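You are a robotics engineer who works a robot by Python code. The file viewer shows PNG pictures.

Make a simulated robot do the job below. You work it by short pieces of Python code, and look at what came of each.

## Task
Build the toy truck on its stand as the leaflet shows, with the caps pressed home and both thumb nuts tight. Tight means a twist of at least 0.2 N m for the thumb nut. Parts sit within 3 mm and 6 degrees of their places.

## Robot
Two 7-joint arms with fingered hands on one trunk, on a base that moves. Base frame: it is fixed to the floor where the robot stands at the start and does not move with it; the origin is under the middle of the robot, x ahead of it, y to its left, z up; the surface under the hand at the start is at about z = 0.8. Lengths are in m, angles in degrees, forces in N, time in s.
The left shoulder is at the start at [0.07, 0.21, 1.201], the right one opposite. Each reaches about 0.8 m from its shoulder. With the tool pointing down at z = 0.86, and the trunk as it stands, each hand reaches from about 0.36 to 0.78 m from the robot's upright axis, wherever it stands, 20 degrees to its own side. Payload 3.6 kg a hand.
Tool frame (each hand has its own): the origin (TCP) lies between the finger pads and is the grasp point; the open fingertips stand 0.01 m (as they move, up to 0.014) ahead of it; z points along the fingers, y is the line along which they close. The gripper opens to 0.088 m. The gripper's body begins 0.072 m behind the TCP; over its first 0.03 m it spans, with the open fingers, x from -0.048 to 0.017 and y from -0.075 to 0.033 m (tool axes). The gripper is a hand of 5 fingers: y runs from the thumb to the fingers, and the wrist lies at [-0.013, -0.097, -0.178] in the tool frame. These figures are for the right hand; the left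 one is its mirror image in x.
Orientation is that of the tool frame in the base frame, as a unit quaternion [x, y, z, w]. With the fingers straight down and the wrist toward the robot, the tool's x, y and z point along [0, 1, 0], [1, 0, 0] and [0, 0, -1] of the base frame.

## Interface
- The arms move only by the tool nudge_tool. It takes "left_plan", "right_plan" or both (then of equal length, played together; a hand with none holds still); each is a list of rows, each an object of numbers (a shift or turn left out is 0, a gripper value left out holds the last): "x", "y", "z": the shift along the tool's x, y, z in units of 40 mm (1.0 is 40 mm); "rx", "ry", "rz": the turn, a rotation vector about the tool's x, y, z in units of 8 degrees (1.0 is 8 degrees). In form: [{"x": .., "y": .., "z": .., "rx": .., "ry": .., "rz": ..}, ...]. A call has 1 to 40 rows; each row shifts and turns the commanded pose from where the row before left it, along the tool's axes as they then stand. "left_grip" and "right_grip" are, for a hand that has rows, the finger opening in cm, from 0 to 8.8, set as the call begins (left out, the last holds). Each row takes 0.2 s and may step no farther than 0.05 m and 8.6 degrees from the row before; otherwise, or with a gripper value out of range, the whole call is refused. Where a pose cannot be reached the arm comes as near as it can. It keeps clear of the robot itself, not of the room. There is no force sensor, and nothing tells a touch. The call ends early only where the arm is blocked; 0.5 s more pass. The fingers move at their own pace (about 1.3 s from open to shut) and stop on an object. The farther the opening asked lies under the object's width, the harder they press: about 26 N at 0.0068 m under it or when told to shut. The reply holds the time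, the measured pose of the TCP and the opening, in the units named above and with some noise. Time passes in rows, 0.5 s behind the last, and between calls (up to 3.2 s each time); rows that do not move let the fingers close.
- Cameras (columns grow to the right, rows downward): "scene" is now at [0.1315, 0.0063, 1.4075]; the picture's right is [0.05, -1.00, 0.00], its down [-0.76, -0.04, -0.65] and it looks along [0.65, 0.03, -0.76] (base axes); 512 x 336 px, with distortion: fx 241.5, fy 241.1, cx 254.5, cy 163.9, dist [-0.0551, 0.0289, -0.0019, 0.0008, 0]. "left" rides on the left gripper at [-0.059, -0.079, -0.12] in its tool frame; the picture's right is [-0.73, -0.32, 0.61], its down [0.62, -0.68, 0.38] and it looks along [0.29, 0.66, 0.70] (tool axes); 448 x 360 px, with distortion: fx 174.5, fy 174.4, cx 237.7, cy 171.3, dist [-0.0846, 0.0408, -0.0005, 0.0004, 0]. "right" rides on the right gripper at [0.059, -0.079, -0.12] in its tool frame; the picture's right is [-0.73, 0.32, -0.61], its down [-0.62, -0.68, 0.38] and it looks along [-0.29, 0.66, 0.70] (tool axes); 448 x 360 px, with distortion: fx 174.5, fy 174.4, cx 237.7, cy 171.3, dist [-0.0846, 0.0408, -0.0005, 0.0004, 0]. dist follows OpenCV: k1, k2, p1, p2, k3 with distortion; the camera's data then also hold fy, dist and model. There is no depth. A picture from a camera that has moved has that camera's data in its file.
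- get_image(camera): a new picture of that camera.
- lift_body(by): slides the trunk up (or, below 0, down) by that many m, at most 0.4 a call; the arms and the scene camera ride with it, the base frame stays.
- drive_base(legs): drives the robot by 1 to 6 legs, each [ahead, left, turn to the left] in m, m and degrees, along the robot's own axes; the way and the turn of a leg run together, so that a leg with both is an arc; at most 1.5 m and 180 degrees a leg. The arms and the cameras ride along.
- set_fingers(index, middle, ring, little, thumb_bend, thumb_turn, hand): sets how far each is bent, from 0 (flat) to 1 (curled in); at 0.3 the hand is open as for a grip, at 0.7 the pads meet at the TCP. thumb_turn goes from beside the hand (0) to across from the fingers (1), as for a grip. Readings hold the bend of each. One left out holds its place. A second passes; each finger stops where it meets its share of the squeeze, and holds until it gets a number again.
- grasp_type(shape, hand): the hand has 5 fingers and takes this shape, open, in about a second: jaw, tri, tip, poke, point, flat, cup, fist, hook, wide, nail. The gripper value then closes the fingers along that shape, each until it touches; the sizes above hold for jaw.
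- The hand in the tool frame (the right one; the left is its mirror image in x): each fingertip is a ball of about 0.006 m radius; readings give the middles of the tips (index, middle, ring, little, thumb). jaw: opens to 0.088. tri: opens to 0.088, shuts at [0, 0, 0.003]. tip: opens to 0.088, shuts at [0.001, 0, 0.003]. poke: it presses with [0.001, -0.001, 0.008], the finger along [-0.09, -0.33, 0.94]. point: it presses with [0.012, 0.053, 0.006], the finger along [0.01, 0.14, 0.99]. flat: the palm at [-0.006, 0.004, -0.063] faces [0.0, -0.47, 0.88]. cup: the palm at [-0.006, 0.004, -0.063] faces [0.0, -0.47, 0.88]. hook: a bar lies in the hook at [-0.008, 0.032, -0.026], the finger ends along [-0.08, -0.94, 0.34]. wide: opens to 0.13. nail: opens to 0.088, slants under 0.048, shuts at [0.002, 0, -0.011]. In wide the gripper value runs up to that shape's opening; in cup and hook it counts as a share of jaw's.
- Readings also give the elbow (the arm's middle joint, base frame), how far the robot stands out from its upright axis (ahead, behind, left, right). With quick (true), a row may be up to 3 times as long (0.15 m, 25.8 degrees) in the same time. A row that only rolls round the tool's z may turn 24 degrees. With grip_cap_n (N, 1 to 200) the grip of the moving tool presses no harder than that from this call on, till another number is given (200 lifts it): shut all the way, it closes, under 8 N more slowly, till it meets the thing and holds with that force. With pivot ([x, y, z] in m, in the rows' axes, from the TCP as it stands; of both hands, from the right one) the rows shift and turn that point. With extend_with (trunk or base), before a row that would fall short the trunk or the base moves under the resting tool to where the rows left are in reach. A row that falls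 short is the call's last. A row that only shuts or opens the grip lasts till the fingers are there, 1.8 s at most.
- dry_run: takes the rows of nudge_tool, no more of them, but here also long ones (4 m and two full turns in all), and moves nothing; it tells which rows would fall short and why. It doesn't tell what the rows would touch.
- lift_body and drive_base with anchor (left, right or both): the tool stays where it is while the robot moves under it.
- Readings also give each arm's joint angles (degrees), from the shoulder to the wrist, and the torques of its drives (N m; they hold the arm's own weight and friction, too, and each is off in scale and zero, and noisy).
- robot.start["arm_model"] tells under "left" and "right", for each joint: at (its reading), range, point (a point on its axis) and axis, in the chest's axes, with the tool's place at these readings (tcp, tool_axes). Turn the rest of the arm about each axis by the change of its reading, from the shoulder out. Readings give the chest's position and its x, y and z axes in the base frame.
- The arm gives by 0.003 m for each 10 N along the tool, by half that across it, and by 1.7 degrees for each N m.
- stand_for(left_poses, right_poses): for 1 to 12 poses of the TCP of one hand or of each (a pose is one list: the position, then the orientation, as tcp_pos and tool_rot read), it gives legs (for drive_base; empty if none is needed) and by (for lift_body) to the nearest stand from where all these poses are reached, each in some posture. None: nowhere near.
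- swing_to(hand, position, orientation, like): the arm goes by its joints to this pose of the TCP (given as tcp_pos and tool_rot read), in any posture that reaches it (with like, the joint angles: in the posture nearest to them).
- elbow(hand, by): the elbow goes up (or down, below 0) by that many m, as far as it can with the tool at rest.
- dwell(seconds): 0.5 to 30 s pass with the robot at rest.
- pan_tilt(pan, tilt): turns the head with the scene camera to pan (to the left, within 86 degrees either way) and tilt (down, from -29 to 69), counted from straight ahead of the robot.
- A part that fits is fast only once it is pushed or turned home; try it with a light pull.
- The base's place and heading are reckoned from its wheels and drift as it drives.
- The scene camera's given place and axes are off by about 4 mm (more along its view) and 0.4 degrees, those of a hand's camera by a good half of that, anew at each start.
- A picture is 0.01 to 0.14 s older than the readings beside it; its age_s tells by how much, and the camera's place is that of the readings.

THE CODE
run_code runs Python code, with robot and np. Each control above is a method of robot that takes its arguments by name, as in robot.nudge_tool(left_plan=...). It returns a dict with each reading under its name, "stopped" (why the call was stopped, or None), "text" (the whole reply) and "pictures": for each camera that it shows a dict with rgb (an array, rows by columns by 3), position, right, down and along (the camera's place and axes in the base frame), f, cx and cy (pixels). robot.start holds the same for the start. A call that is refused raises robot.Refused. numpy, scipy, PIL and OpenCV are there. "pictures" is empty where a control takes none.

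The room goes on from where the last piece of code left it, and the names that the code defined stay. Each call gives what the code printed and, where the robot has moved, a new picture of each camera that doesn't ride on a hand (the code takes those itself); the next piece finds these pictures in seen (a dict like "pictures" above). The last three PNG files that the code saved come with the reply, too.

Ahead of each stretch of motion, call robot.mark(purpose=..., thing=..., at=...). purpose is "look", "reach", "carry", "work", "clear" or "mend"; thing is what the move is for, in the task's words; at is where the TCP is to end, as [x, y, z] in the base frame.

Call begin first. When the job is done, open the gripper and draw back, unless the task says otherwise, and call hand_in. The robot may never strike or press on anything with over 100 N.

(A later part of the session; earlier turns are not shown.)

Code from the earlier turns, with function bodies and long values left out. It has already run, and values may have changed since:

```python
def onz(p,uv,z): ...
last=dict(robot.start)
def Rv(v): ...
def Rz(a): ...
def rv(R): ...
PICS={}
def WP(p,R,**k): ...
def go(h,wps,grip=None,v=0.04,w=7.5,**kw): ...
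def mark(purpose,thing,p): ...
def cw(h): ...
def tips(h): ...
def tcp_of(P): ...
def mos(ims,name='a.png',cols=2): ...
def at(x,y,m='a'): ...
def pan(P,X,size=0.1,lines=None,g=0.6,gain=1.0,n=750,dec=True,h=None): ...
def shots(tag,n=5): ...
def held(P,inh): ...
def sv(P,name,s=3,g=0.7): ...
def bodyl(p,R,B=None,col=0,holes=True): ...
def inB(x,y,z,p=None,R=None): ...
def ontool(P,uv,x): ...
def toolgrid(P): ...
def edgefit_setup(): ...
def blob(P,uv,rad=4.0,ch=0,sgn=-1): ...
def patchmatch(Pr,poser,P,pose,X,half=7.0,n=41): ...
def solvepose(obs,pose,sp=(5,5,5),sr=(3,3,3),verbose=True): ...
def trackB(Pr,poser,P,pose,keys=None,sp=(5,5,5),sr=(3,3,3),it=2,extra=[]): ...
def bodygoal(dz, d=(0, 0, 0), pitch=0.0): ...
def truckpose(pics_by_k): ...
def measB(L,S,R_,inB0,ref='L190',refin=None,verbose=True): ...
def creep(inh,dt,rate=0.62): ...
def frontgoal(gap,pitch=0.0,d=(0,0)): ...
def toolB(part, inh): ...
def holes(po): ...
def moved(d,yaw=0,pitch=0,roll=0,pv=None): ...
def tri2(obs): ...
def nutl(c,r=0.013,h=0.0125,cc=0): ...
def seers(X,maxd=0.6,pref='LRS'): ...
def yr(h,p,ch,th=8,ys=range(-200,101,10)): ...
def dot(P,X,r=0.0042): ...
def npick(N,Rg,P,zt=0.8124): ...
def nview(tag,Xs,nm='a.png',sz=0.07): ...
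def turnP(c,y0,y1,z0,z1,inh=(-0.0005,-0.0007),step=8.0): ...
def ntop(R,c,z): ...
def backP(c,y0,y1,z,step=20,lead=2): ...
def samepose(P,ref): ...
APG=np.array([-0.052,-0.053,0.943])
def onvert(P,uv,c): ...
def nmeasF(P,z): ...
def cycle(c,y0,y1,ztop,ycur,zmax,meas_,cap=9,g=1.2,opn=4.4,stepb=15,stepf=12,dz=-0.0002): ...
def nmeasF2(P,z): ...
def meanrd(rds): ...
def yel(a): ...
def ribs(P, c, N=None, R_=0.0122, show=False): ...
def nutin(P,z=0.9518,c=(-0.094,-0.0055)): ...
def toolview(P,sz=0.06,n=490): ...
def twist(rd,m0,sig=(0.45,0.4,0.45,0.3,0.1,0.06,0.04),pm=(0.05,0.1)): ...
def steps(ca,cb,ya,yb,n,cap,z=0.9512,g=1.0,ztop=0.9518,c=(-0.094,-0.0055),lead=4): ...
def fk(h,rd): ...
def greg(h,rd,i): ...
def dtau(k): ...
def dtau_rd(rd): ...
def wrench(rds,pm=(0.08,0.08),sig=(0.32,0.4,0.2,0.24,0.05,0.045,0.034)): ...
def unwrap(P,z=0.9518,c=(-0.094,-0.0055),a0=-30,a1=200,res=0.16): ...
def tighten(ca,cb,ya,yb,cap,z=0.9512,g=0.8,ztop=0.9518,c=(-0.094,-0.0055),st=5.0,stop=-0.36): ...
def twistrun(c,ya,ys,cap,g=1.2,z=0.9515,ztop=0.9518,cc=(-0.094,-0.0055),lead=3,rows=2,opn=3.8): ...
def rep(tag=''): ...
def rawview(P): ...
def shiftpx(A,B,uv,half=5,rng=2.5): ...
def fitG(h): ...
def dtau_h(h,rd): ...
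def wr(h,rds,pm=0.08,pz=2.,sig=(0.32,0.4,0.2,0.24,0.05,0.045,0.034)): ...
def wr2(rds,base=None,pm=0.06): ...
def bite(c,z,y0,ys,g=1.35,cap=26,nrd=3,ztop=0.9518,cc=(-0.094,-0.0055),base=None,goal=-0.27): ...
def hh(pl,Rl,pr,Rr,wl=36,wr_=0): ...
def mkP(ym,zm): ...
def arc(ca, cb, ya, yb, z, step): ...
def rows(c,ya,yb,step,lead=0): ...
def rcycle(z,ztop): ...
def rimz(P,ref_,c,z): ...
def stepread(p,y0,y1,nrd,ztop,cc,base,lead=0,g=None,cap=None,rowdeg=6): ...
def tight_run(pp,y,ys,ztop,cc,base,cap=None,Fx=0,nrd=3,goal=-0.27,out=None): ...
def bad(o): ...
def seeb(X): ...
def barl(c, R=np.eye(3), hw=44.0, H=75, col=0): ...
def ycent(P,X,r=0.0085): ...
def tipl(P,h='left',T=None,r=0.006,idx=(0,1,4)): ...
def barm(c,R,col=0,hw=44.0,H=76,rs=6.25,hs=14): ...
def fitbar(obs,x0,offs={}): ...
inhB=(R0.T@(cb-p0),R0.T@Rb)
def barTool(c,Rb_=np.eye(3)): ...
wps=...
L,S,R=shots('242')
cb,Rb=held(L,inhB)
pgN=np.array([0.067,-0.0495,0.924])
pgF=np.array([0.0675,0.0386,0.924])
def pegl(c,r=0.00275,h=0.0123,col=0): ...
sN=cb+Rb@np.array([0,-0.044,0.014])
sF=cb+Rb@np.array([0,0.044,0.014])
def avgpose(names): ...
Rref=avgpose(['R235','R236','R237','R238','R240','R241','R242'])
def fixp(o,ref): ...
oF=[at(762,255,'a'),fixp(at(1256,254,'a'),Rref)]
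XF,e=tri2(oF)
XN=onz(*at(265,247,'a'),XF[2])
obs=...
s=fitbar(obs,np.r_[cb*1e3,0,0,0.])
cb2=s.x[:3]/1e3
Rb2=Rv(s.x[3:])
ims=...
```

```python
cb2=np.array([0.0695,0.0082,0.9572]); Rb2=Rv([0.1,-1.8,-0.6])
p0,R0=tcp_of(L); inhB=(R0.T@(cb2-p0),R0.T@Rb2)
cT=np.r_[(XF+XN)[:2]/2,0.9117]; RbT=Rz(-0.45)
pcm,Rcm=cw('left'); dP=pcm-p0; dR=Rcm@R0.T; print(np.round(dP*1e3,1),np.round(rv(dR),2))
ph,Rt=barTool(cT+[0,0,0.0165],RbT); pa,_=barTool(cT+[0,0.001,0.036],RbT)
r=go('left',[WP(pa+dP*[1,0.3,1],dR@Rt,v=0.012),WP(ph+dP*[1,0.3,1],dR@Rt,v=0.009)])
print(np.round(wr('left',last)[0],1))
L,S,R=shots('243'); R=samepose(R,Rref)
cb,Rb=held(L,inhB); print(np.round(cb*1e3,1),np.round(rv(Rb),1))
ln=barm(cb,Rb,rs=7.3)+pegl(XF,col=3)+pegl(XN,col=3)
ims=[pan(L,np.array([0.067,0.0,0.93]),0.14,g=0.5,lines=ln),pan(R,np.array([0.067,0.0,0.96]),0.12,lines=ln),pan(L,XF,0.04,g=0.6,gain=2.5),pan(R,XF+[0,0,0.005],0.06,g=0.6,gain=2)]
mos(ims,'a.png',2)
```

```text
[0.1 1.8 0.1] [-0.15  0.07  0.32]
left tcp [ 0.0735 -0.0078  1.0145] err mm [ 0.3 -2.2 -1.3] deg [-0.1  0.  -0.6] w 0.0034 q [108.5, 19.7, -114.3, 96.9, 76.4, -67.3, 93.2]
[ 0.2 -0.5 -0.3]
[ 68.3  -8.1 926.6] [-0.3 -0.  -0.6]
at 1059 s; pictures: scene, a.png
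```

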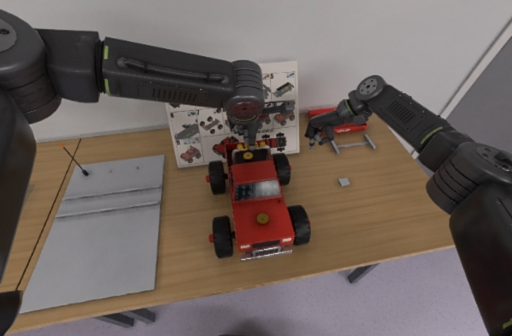

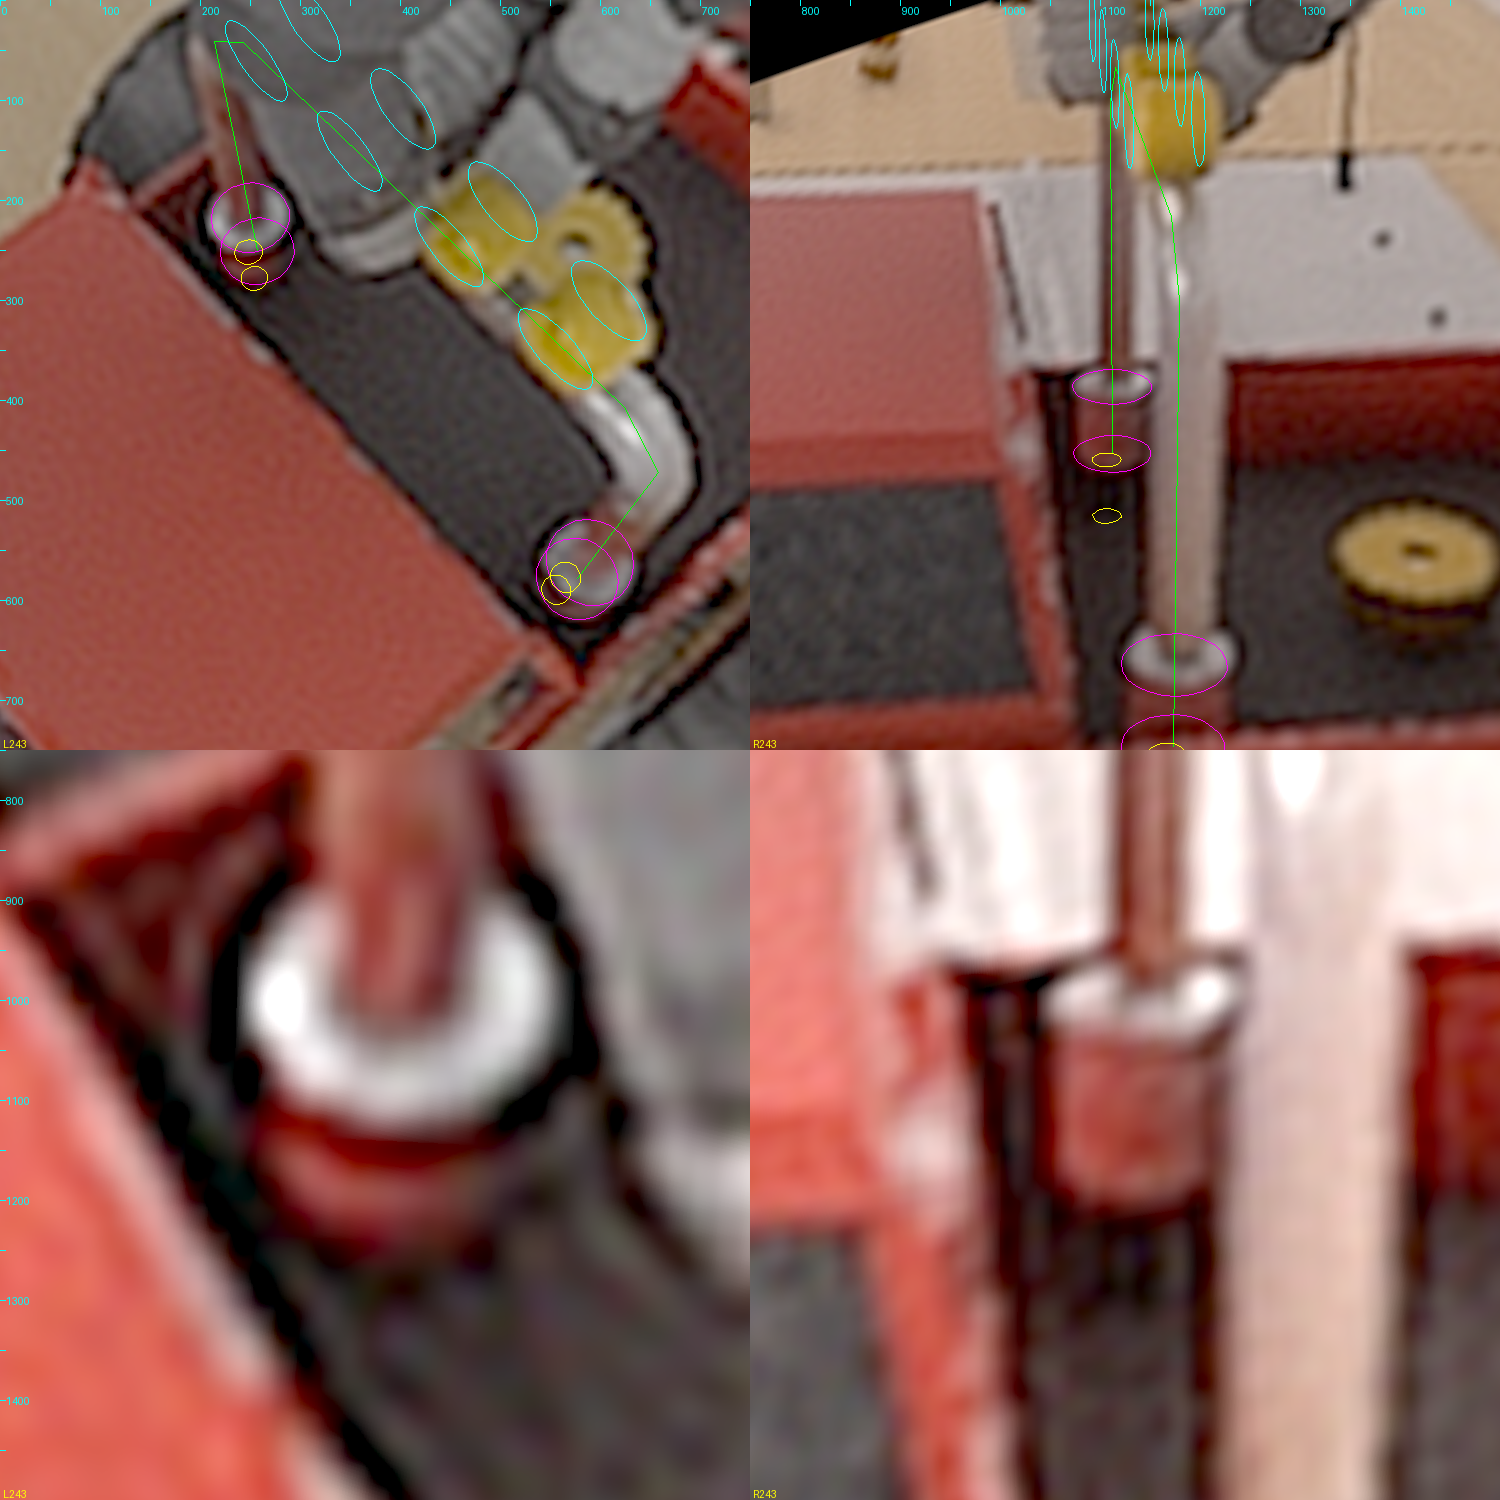

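```python
F00=wr('left',last)[0]
pcm,Rcm=cw('left')
q1=pcm+np.array([-0.0013,0.0022,0.0]); q2=q1+np.array([0,0.0002,-0.006])
r=go('left',[WP(q1,Rcm,v=0.003),WP(q2,Rcm,v=0.002)])
print(np.round(wr('left',last)[0]-F00,1)); tips('left')
L,S,R=shots('244'); R=samepose(R,Rref)
cb,Rb=held(L,inhB); print(np.round(cb*1e3,1),np.round(rv(Rb),1))
ln=barm(cb,Rb,rs=7.3)+pegl(XF,col=3)+pegl(XN,col=3)
ims=[pan(L,np.array([0.067,0.0,0.93]),0.14,g=0.5,lines=ln),pan(R,np.array([0.067,0.0,0.96]),0.12,lines=ln),pan(L,XF,0.04,g=0.6,gain=2.5),pan(R,XF+[0,0,0.005],0.06,g=0.6,gain=2)]
mos(ims,'a.png',2)
```

```text
left tcp [ 0.0723 -0.0045  1.0099] err mm [ 0.3 -1.2  0.1] deg [-0.1  0.  -0.6] w 0.0034 q [108.1, 20.1, -114.6, 97.6, 75.6, -67.0, 93.8]
[ 0.4  0.  -0.3]
fingers 0.0034 bend [0.7, 0.72, 0.97, 0.98, 0.65, 1.0] tips [[-7.0, 5.3, 2.8], [8.3, 3.6, -0.3], [21.2, -6.2, -49.3], [30.3, -6.4, -53.8], [0.1, -12.6, 3.1]]
[ 66.8  -5.5 921.9] [-0.3  0.  -0.6]
at 1060 s; pictures: scene, a.png
```

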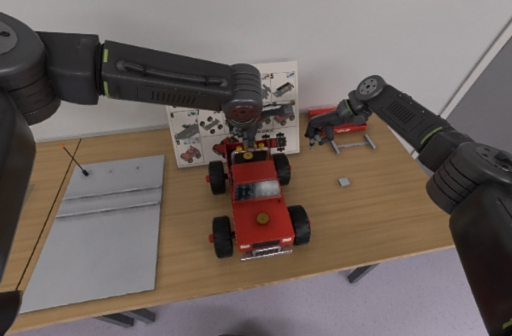

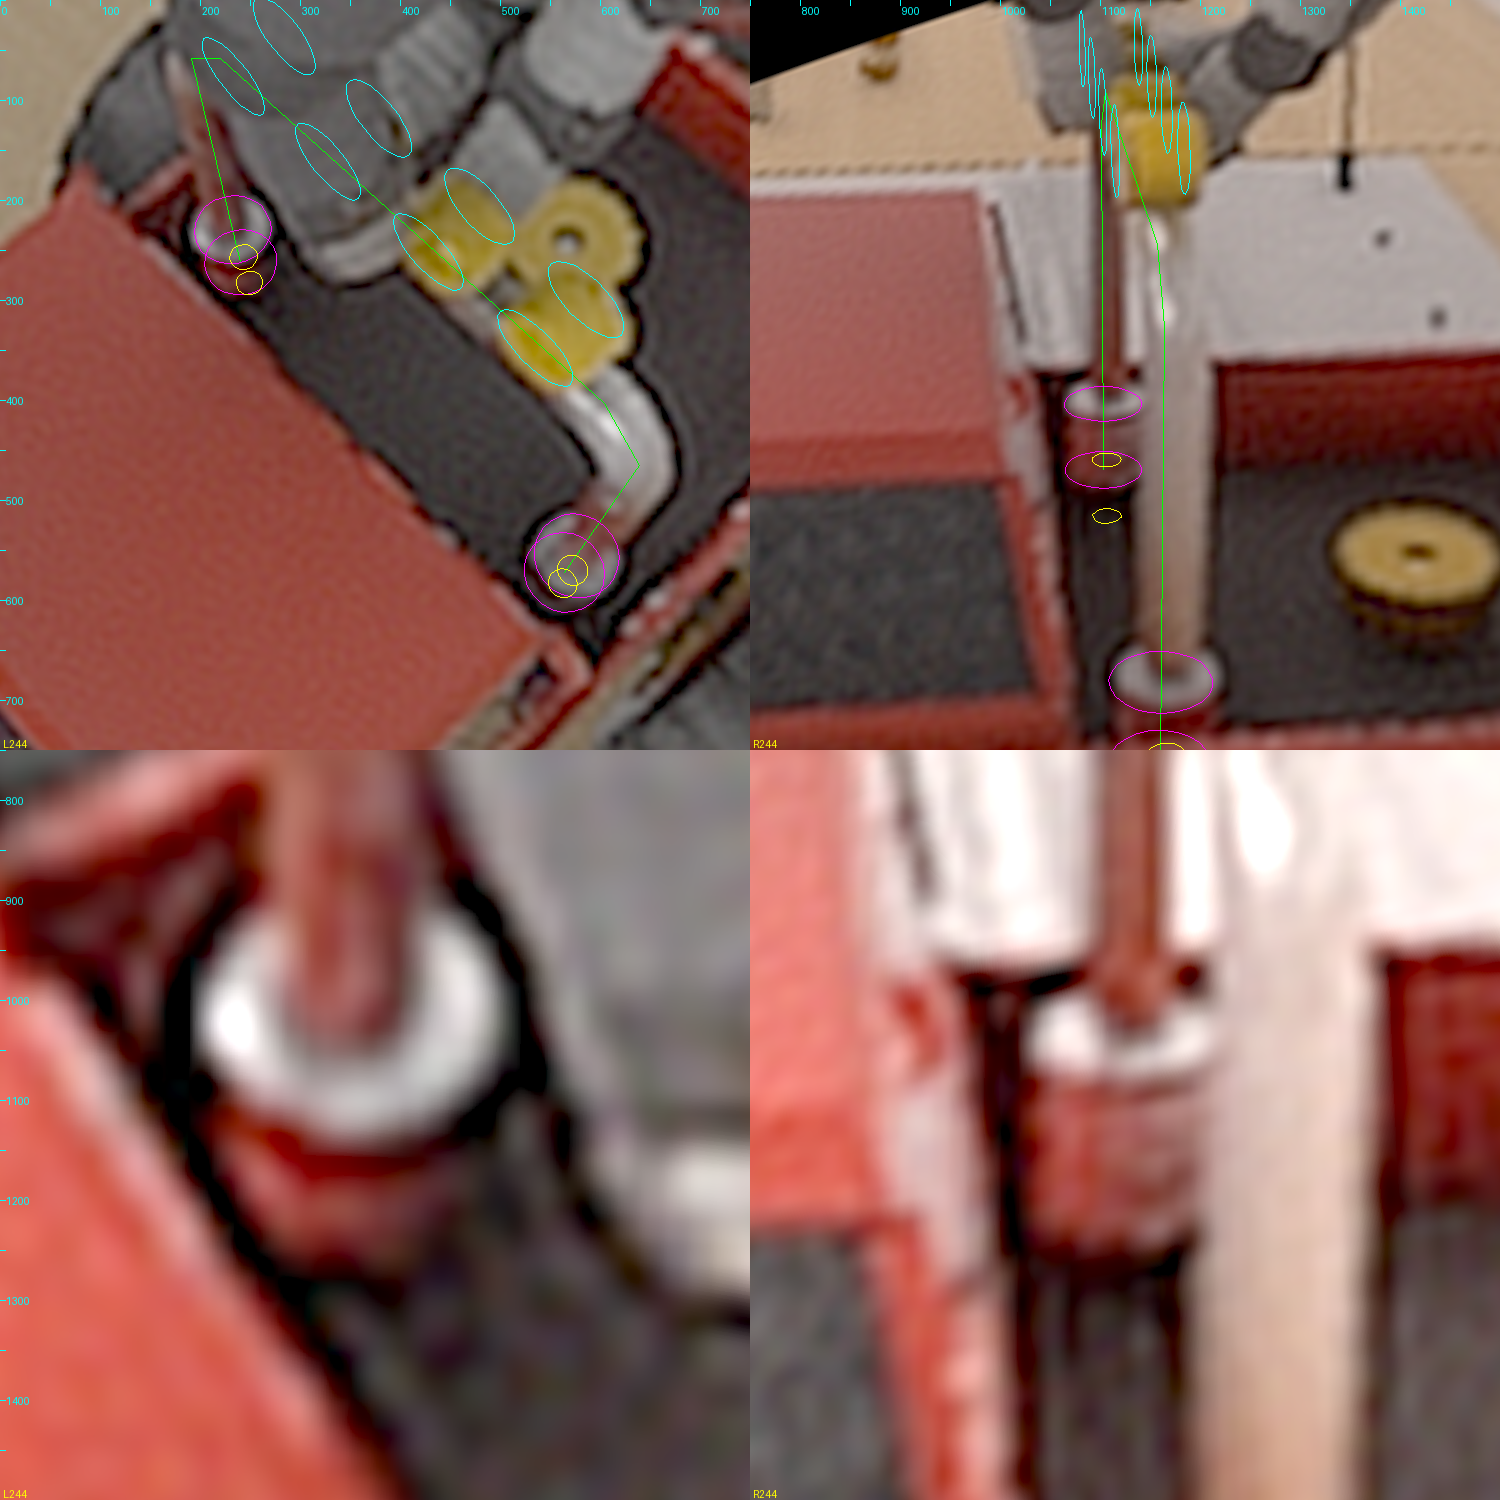

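```python
pcm,Rcm=cw('left')
for dz in (0.006,0.005):
    pcm=pcm+np.array([0.0001,-0.0002,-dz])
    r=go('left',[WP(pcm,Rcm,v=0.002)])
    F=wr('left',last)[0]-F00; print(np.round(F,1)); tips('left')
    if F[2]>3: break
L,S,R=shots('245'); R=samepose(R,Rref)
cb,Rb=held(L,inhB); print(np.round(cb*1e3,1),np.round(rv(Rb),1))
ln=barm(cb,Rb,rs=7.3)+pegl(XF,col=3)+pegl(XN,col=3)
ims=[pan(L,np.array([0.067,0.0,0.93]),0.14,g=0.5,lines=ln),pan(R,np.array([0.067,0.0,0.96]),0.12,lines=ln),pan(L,XF,0.04,g=0.6,gain=2.5),pan(R,XF+[0,0,0.005],0.06,g=0.6,gain=2)]
mos(ims,'a.png',2)
```

```text
left tcp [ 0.0722 -0.0071  1.0037] err mm [ 0.1 -3.5 -0.1] deg [-0.1  0.  -0.6] w 0.0034 q [107.4, 19.9, -114.9, 97.5, 74.8, -66.7, 94.4]
[ 0.7  0.3 -0.7]
fingers 0.0034 bend [0.7, 0.72, 0.97, 0.98, 0.65, 1.0] tips [[-7.0, 5.3, 2.8], [8.3, 3.6, -0.3], [21.2, -6.2, -49.3], [30.3, -6.4, -53.8], [0.1, -12.6, 3.1]]
left tcp [ 0.0726 -0.0059  0.9994] err mm [ 0.4 -2.2  0.6] deg [-0.1  0.  -0.6] w 0.0037 q [107.0, 19.9, -115.0, 97.5, 74.3, -66.5, 94.7]
[ 0.3  0.9 -2.4]
fingers 0.0037 bend [0.7, 0.72, 0.97, 0.98, 0.65, 1.0] tips [[-7.0, 5.3, 2.8], [8.3, 3.6, -0.3], [21.2, -6.2, -49.3], [30.3, -6.4, -53.8], [0.1, -12.6, 3.1]]
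[ 66.4  -6.4 912.3] [-0.3  0.  -0.6]
at 1062 s; pictures: scene, a.png
```

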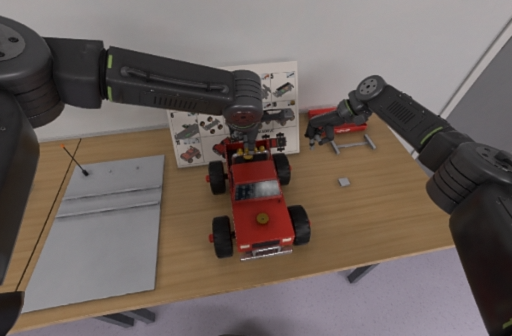

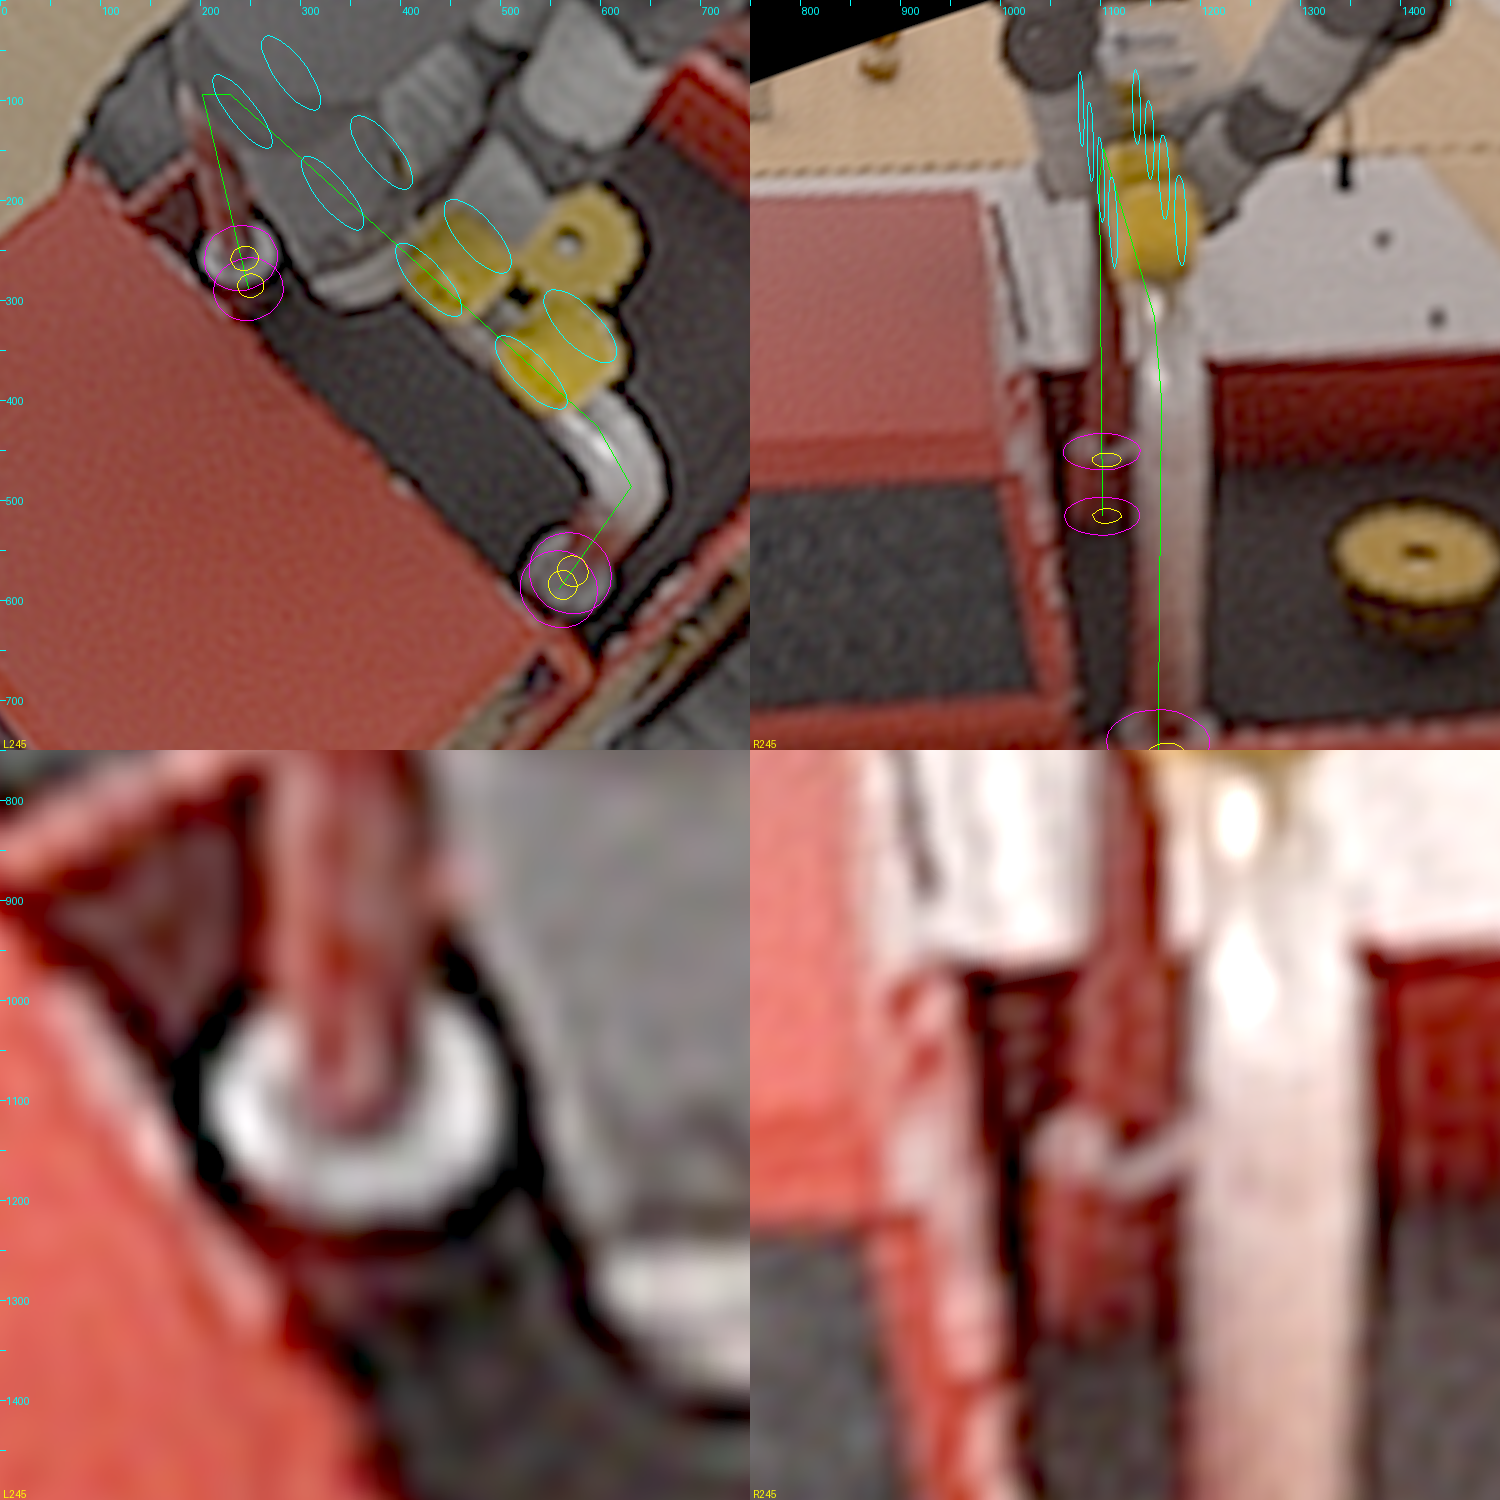

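```python
mark('work','roll bar',pcm-np.array([0,0,0.002]))
pcm=pcm+np.array([0.0003,0,-0.003])
r=go('left',[WP(pcm,Rcm,v=0.0015)])
F=wr('left',last)[0]-F00; print(np.round(F,1)); tips('left')
L,S,R=shots('246'); R=samepose(R,Rref)
cb,Rb=held(L,inhB); print(np.round(cb*1e3,1),np.round(rv(Rb),1))
ln=barm(cb,Rb,rs=7.3)
R245=samepose(PICS['R245'],Rref)
ims=[pan(L,np.array([0.067,0.0,0.93]),0.14,g=0.5,lines=ln),pan(R,np.array([0.067,0.0,0.96]),0.12,lines=ln),pan(R245,np.array([0.067,-0.03,0.995]),0.06,g=0.7),pan(R,np.array([0.067,-0.03,0.995]),0.06,g=0.7)]
mos(ims,'a.png',2)
```

```text
left tcp [ 0.0724 -0.0048  0.9991] err mm [-0.1 -1.1  3.3] deg [-0.3 -0.1 -0.5] w 0.0037 q [106.7, 19.9, -115.0, 97.3, 74.2, -66.3, 94.5]
[ 0.2  0.4 -7.3]
fingers 0.0037 bend [0.7, 0.72, 0.97, 0.98, 0.65, 1.0] tips [[-7.0, 5.3, 2.8], [9.5, 3.6, 0.3], [21.2, -6.2, -49.3], [30.3, -6.4, -53.8], [-0.3, -13.1, 2.9]]
[ 67.   -6.3 911.5] [-0.4 -0.  -0.6]
at 1063 s; pictures: scene, a.png
```

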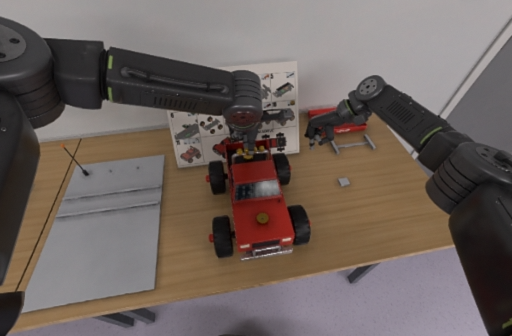

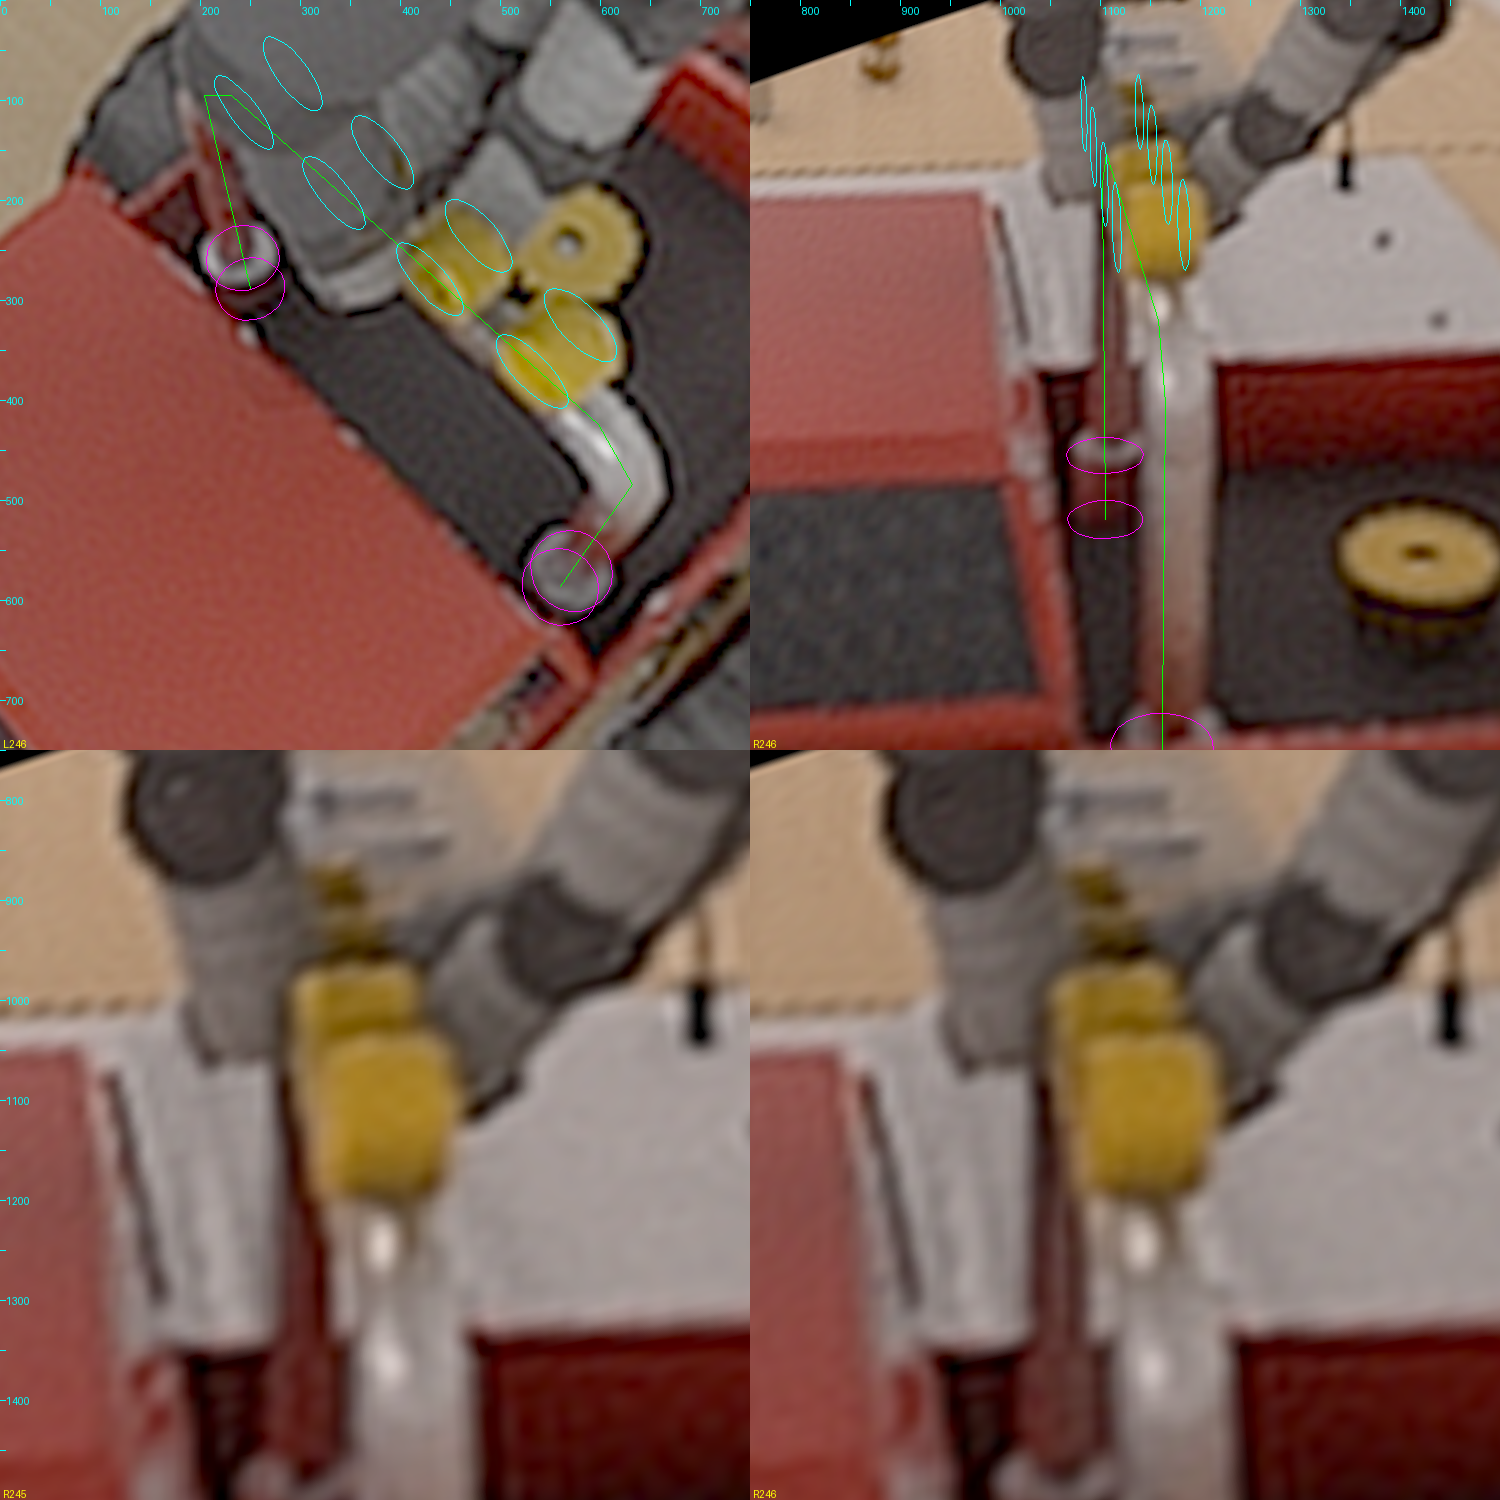

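```python
At=np.array([0.23,0.512,0.94]); Ab=np.array([0.23,0.512,0.815])
ims=[]
for n in ('L236','L237','L241','S246','R241','S241'):
    ims.append(pan(PICS[n] if n[0]!='R' else samepose(PICS[n],Rref),At,0.06,n=500,g=0.7))
for n in ('L237','L241','S246'):
    ims.append(pan(PICS[n],Ab,0.06,n=500,g=0.7))
mos(ims,'a.png',3)
print(APG); print(seers(np.array([APG[0],APG[1],0.945])))
```

```text
', 46, -1), (0.193, 'L196', 47, -91), (0.193, 'R179', 1, 97), (0.195, 'L246', 71, 177), (0.195, 'R111', 42, 110), (0.195, 'R176', 1, 97), (0.196, 'L245', 71, 176), (0.2, 'R177', 1, 97), (0.205, 'L195', 50, -92), (0.205, 'L244', 72, 177), (0.21, 'L243', 72, 174), (0.21, 'R174', 2, 96), (0.211, 'R200', 30, 74), (0.211, 'R202', 30, 74), (0.211, 'R203', 30, 74), (0.211, 'R205', 30, 74), (0.211, 'R206', 30, 74), (0.211, 'R210', 30, 74), (0.212, 'R201', 30, 74), (0.212, 'R204', 30, 74), (0.212, 'R207', 30, 74), (0.212, 'R208', 30, 74), (0.212, 'R209', 30, 74), (0.212, 'R211', 30, 73), (0.212, 'R212', 30, 74), (0.212, 'R213', 30, 74), (0.212, 'R214', 30, 74), (0.212, 'R214a', 30, 73), (0.212, 'R215', 30, 74), (0.212, 'R216', 30, 73), (0.212, 'R217', 30, 74), (0.215, 'L198', 69, -72), (0.216, 'R108', 14, 98), (0.221, 'L194', 54, -94), (0.231, 'R53', 33, 103), (0.232, 'R52', 33, 103), (0.232, 'R54', 33, 104), (0.232, 'R59', 33, 104), (0.232, 'R60', 33, 104), (0.232, 'R61', 33, 104), (0.232, 'R62', 33, 104), (0.232, 'R63', 33, 104), (0.232, 'R64', 33, 104), (0.232, 'R65', 33, 104), (0.232, 'R66', 33, 104), (0.232, 'R67', 33, 104), (0.232, 'R68', 33, 104), (0.232, 'R69', 33, 104), (0.232, 'R70', 33, 103), (0.232, 'R71', 33, 103), (0.232, 'R72', 33, 103), (0.232, 'R73', 33, 103), (0.232, 'R74', 33, 103), (0.233, 'R38', 33, 103), (0.233, 'R41', 33, 103), (0.233, 'R42', 33, 103), (0.233, 'R47',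 33, 103), (0.233, 'R48', 33, 103), (0.233, 'R49', 33, 103), (0.233, 'R50', 33, 103), (0.233, 'R51', 33, 103), (0.236, 'L242', 75, -171), (0.238, 'R192', 51, 92), (0.238, 'R193', 51, 93), (0.238, 'R194', 51, 93), (0.238, 'R195', 51, 92), (0.238, 'R196', 51, 93), (0.239, 'R197', 51, 92), (0.24, 'L193', 57, -92), (0.244, 'R11', 32, 100), (0.244, 'R12', 32, 100), (0.244, 'R13', 32, 100), (0.244, 'R19', 32, 100), (0.244, 'R4', 32, 100), (0.244, 'R8', 32, 100), (0.245, 'R10', 32, 100), (0.245, 'R15', 32, 100), (0.245, 'R16', 32, 100), (0.245, 'R17', 32, 100), (0.245, 'R18', 32, 100), (0.245, 'R219', 32, 116), (0.245, 'R220', 32, 116), (0.245, 'R221', 31, 116), (0.245, 'R222', 31, 116), (0.245, 'R223', 32, 115), (0.245, 'R225', 31, 116), (0.245, 'R234', 32, 116), (0.245, 'R235', 32, 116), (0.245, 'R236', 32, 116), (0.245, 'R237', 32, 116), (0.245, 'R238', 32, 116), (0.245, 'R240', 32, 116), (0.245, 'R241', 32, 116), (0.245, 'R242', 32, 116), (0.245, 'R243', 31, 116), (0.245, 'R244', 32, 116), (0.245, 'R245', 32, 116), (0.245, 'R9', 32, 100), (0.246, 'L126', 18, -68), (0.246, 'R226', 32, 116), (0.246, 'R227', 32, 116), (0.246, 'R228', 32, 116), (0.246, 'R229', 32, 116), (0.246, 'R230', 32, 116), (0.246, 'R231', 32, 115), (0.246, 'R246', 32, 115), (0.247, 'R224', 31, 116), (0.253, 'R184', 36, 68), (0.253, 'R186', 36, 68), (0.255, 'L192', 59, -99), (0.258, 'L139', 23, -113), (0.258, 'R198', 36, 95), (0.258, 'R199', 36, 95), (0.273, 'L75', 25, -103), (0.285, 'L125', 15, -72), (0.285, 'L164', 0, -94), (0.288, 'L165', 0, -94), (0.29, 'L100', 26, -95), (0.29, 'L101', 26, -95), (0.29, 'L102', 26, -95), (0.29, 'L103', 26, -96), (0.29, 'L104', 26, -95), (0.29, 'L105', 26, -96), (0.29, 'L106', 26, -95), (0.29, 'L107', 26, -95), (0.29, 'L108', 26, -95), (0.29, 'L111', 26, -96), (0.29, 'L85',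 26, -95), (0.29, 'L94', 26, -95), (0.29, 'L95', 26, -95), (0.29, 'L96', 26, -95), (0.29, 'L97', 26, -96), (0.29, 'L98', 26, -95), (0.29, 'L99', 26, -95), (0.291, 'L110', 26, -96), (0.291, 'L80', 26, -96), (0.291, 'L81', 26, -96), (0.291, 'L82', 26, -96), (0.291, 'L83', 26, -96), (0.291, 'L84', 26, -95), (0.291, 'L93', 26, -95), (0.292, 'L109', 26, -95), (0.296, 'R95', 4, 94), (0.296, 'R96', 2, 94), (0.3, 'L124', 15, -73), (0.3, 'R97', 4, 98), (0.301, 'L163', 0, -94), (0.301, 'R94', 10, 96), (0.306, 'L162', 0, -94), (0.307, 'L19', 24, -91), (0.307, 'L20', 24, -91), (0.307, 'L21', 24, -91), (0.307, 'L25', 24, -91), (0.307, 'L29', 24, -91), (0.307, 'L30', 24, -91), (0.307, 'L32', 24, -91), (0.308, 'L22', 24, -91), (0.308, 'L23', 24, -91), (0.308, 'L24', 24, -91), (0.308, 'L28', 24, -91), (0.308, 'L33', 24, -91), (0.308, 'L34', 24, -91), (0.308, 'L35', 24, -91), (0.308, 'L37', 24, -91), (0.309, 'L36', 24, -91), (0.35, 'R0', 81, 113), (0.352, 'L150', 0, -126), (0.352, 'L157', 1, -126), (0.352, 'L158', 0, -126), (0.357, 'L149', 0, -125), (0.36, 'L199', 34, -101), (0.36, 'L38', -1, -94), (0.36, 'L39', -1, -94), (0.36, 'L40', 1, -94), (0.363, 'L148', 0, -125), (0.364, 'L145', 0, -125), (0.365, 'R1', 71, -106), (0.366, 'L147', 0, -125), (0.369, 'L144', 0, -124), (0.369, 'L146', 0, -124), (0.373, 'Lcap', 0, -121), (0.426, 'L0', 44, -36), (0.494, 'L13', 5, -89), (0.499, 'S104', 67, -23), (0.499, 'S105', 67, -23), (0.499, 'S106', 67, -23), (0.499, 'S107', 67, -23), (0.501, 'S108', 67, -24), (0.502, 'S94', 67, -23), (0.502, 'S95', 67, -23), (0.502, 'S96', 67, -23), (0.503, 'S109', 67, -24), (0.503, 'S110', 67, -24), (0.504, 'S86', 67, -23), (0.505, 'S100', 67, -23), (0.505, 'S101', 67, -24), (0.505, 'S102', 67, -24), (0.505, 'S103', 67, -24), (0.505, 'S111', 67, -24), (0.505, 'S97',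 67, -24), (0.505, 'S98', 67, -23), (0.505, 'S99', 67, -23), (0.506, 'S69', 67, -24), (0.507, 'S60', 67, -23), (0.507, 'S78', 67, -23), (0.507, 'S93', 67, -24), (0.508, 'S79', 67, -24), (0.508, 'S80', 67, -24), (0.508, 'S81', 67, -24), (0.508, 'S82', 67, -24), (0.508, 'S83', 67, -24), (0.509, 'S55', 67, -24), (0.509, 'S58', 67, -24), (0.509, 'S59', 67, -24), (0.509, 'S85', 67, -24), (0.51, 'S84', 67, -24), (0.511, 'S70', 67, -23), (0.511, 'S71', 67, -23), (0.511, 'S72', 67, -23), (0.512, 'S75', 67, -23), (0.513, 'S66', 67, -24), (0.513, 'S73', 67, -23), (0.514, 'S61', 67, -23), (0.514, 'S62', 67, -23), (0.514, 'S63', 67, -23), (0.515, 'S54', 67, -24), (0.519, 'S65', 68, -23), (0.554, 'S20', 56, -19), (0.554, 'S21', 56, -19), (0.555, 'S19', 56, -19), (0.555, 'S22', 56, -19), (0.556, 'S15', 57, -19), (0.556, 'S6', 56, -19), (0.556, 'S7', 56, -19), (0.557, 'S16', 57, -19), (0.557, 'S29', 57, -19), (0.557, 'S30', 57, -19), (0.557, 'S32', 57, -19), (0.557, 'S41', 57, -19), (0.557, 'S42', 57, -19), (0.557, 'S43', 57, -19), (0.557, 'S44', 57, -19), (0.557, 'S45', 57, -19), (0.557, 'S46', 57, -19), (0.558, 'S23', 57, -19), (0.558, 'S24', 57, -19), (0.558, 'S4', 56, -19), (0.558, 'S5', 57, -19), (0.559, 'S10', 57, -19), (0.559, 'S199', 56, -21), (0.559, 'S25', 57, -19), (0.559, 'S27', 57, -19), (0.559, 'S8', 57, -19), (0.559, 'S9', 57, -19), (0.56, 'S11', 57, -19), (0.56, 'S112', 56, -26), (0.56, 'S113', 56, -26), (0.56, 'S28', 57, -19), (0.562, 'S114', 56, -25), (0.562, 'S115', 56, -25), (0.562, 'S116', 56, -25), (0.562, 'S38', 57, -19), (0.563, 'S119', 56, -25), (0.563, 'S120', 56, -25), (0.563, 'S121', 56, -25), (0.564, 'S13', 57, -19), (0.564, 'S200', 56, -21), (0.565, 'S201', 57, -21), (0.565, 'S214', 57, -21), (0.566, 'S212', 57, -21), (0.566, 'S237', 57, -21), (0.566, 'S238',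 57, -21), (0.566, 'S240', 57, -21), (0.566, 'S241', 57, -21), (0.567, 'S242', 57, -21), (0.567, 'S243', 57, -21), (0.567, 'S244', 57, -21), (0.567, 'S245', 57, -21), (0.567, 'S53', 57, -19), (0.568, 'S246', 57, -21), (0.568, 'S33', 57, -19), (0.569, 'S219', 57, -21), (0.569, 'S234', 57, -21), (0.569, 'S34', 57, -19), (0.57, 'S220', 57, -21), (0.574, 'S235', 57, -21), (0.574, 'S236', 57, -21), (0.574, 'S47', 58, -19), (0.574, 'S49', 58, -19), (0.575, 'S48', 58, -19), (0.575, 'S50', 58, -19), (0.575, 'S51', 58, -19), (0.575, 'S52', 58, -19), (0.578, 'S2', 53, -9), (0.579, 'S1', 53, -8), (0.579, 'S3', 54, -9), (0.583, 'S184', 53, -44), (0.584, 'S186', 53, -44), (0.585, 'S139', 54, -44), (0.585, 'S140', 54, -44), (0.585, 'S142', 54, -44), (0.585, 'S162', 53, -44), (0.585, 'S165', 54, -44), (0.586, 'S163', 54, -44), (0.587, 'S144', 54, -44), (0.587, 'S145', 54, -44), (0.587, 'S164', 53, -45), (0.587, 'S166', 53, -45), (0.587, 'S172', 53, -45), (0.587, 'Scap', 54, -44), (0.588, 'S168', 54, -44), (0.589, 'S146', 54, -44), (0.589, 'S150', 54, -45), (0.589, 'S151', 54, -44), (0.589, 'S152', 54, -45), (0.589, 'S153', 54, -44), (0.589, 'S174', 54, -44), (0.592, 'S159', 54, -45)]
at 1063 s; pictures: a.png
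```

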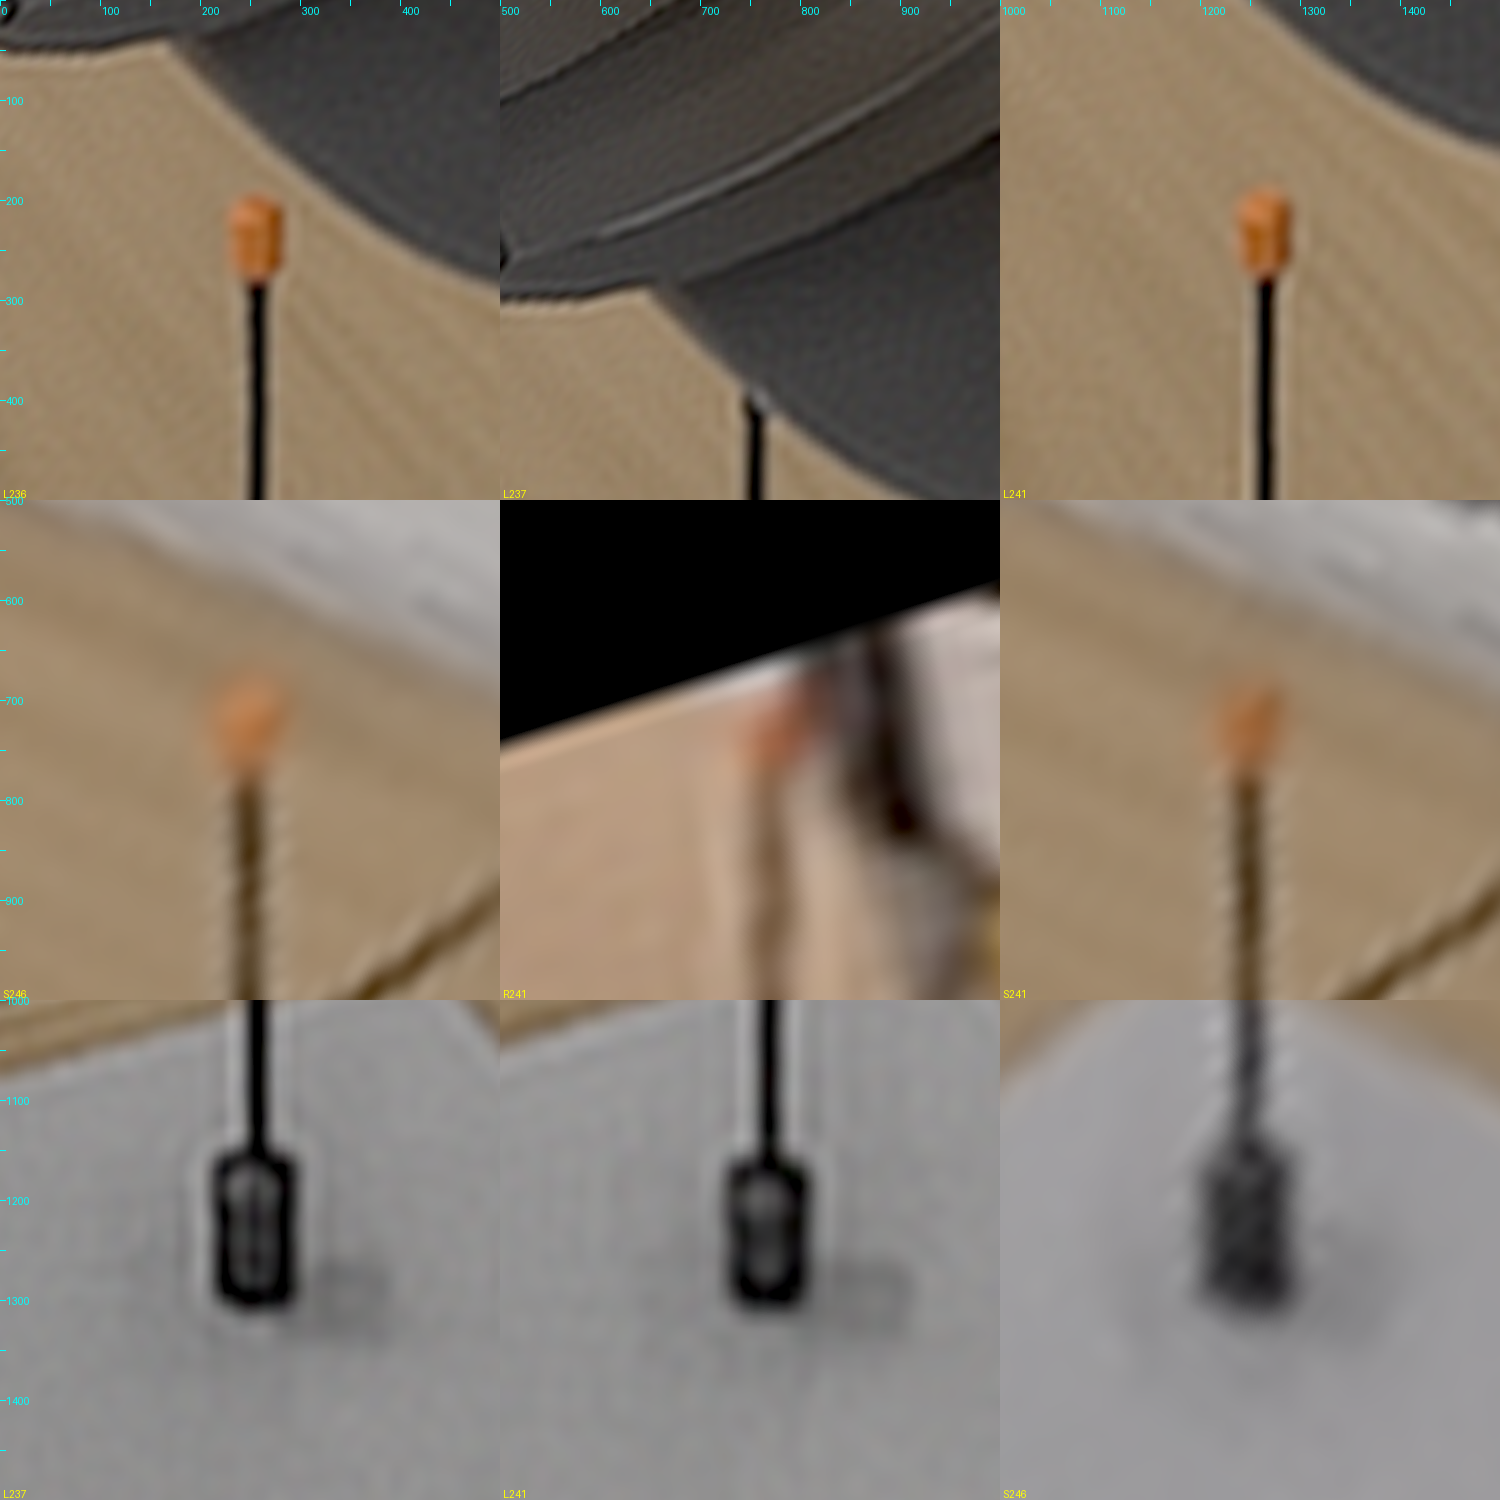

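```python
At,e=tri2([at(257,240,'a'),at(1265,233,'a'),at(248,728,'a'),at(1248,730,'a'),at(768,735,'a')]); print(np.round(At*1e3,1),np.round(e,1))
Ab,e=tri2([at(255,1230,'a'),at(767,1235,'a'),at(1247,1228,'a')]); print(np.round(Ab*1e3,1),np.round(e,1))
print(APG)
Xp=np.array([APG[0],APG[1],0.943])
ims=[pan(PICS[n] if n!='R246' else samepose(PICS[n],Rref),Xp,0.04,n=500,g=0.7) for n in ('L246','L245','L243','L242','R246','R217','R200','L198','S246')]
mos(ims,'a.png',3)
```

```text
[232.4 514.  940.8] [[-0.7 -0.6]
 [-0.2  0.4]
 [ 0.1  0. ]
 [ 0.1 -0. ]
 [-0.1  0.2]]
[232.1 513.7 815.8] [[ 0.1 -0.5]
 [-0.4  0.6]
 [ 0.2  0. ]]
[-0.052 -0.053  0.943]
at 1063 s; pictures: a.png
```

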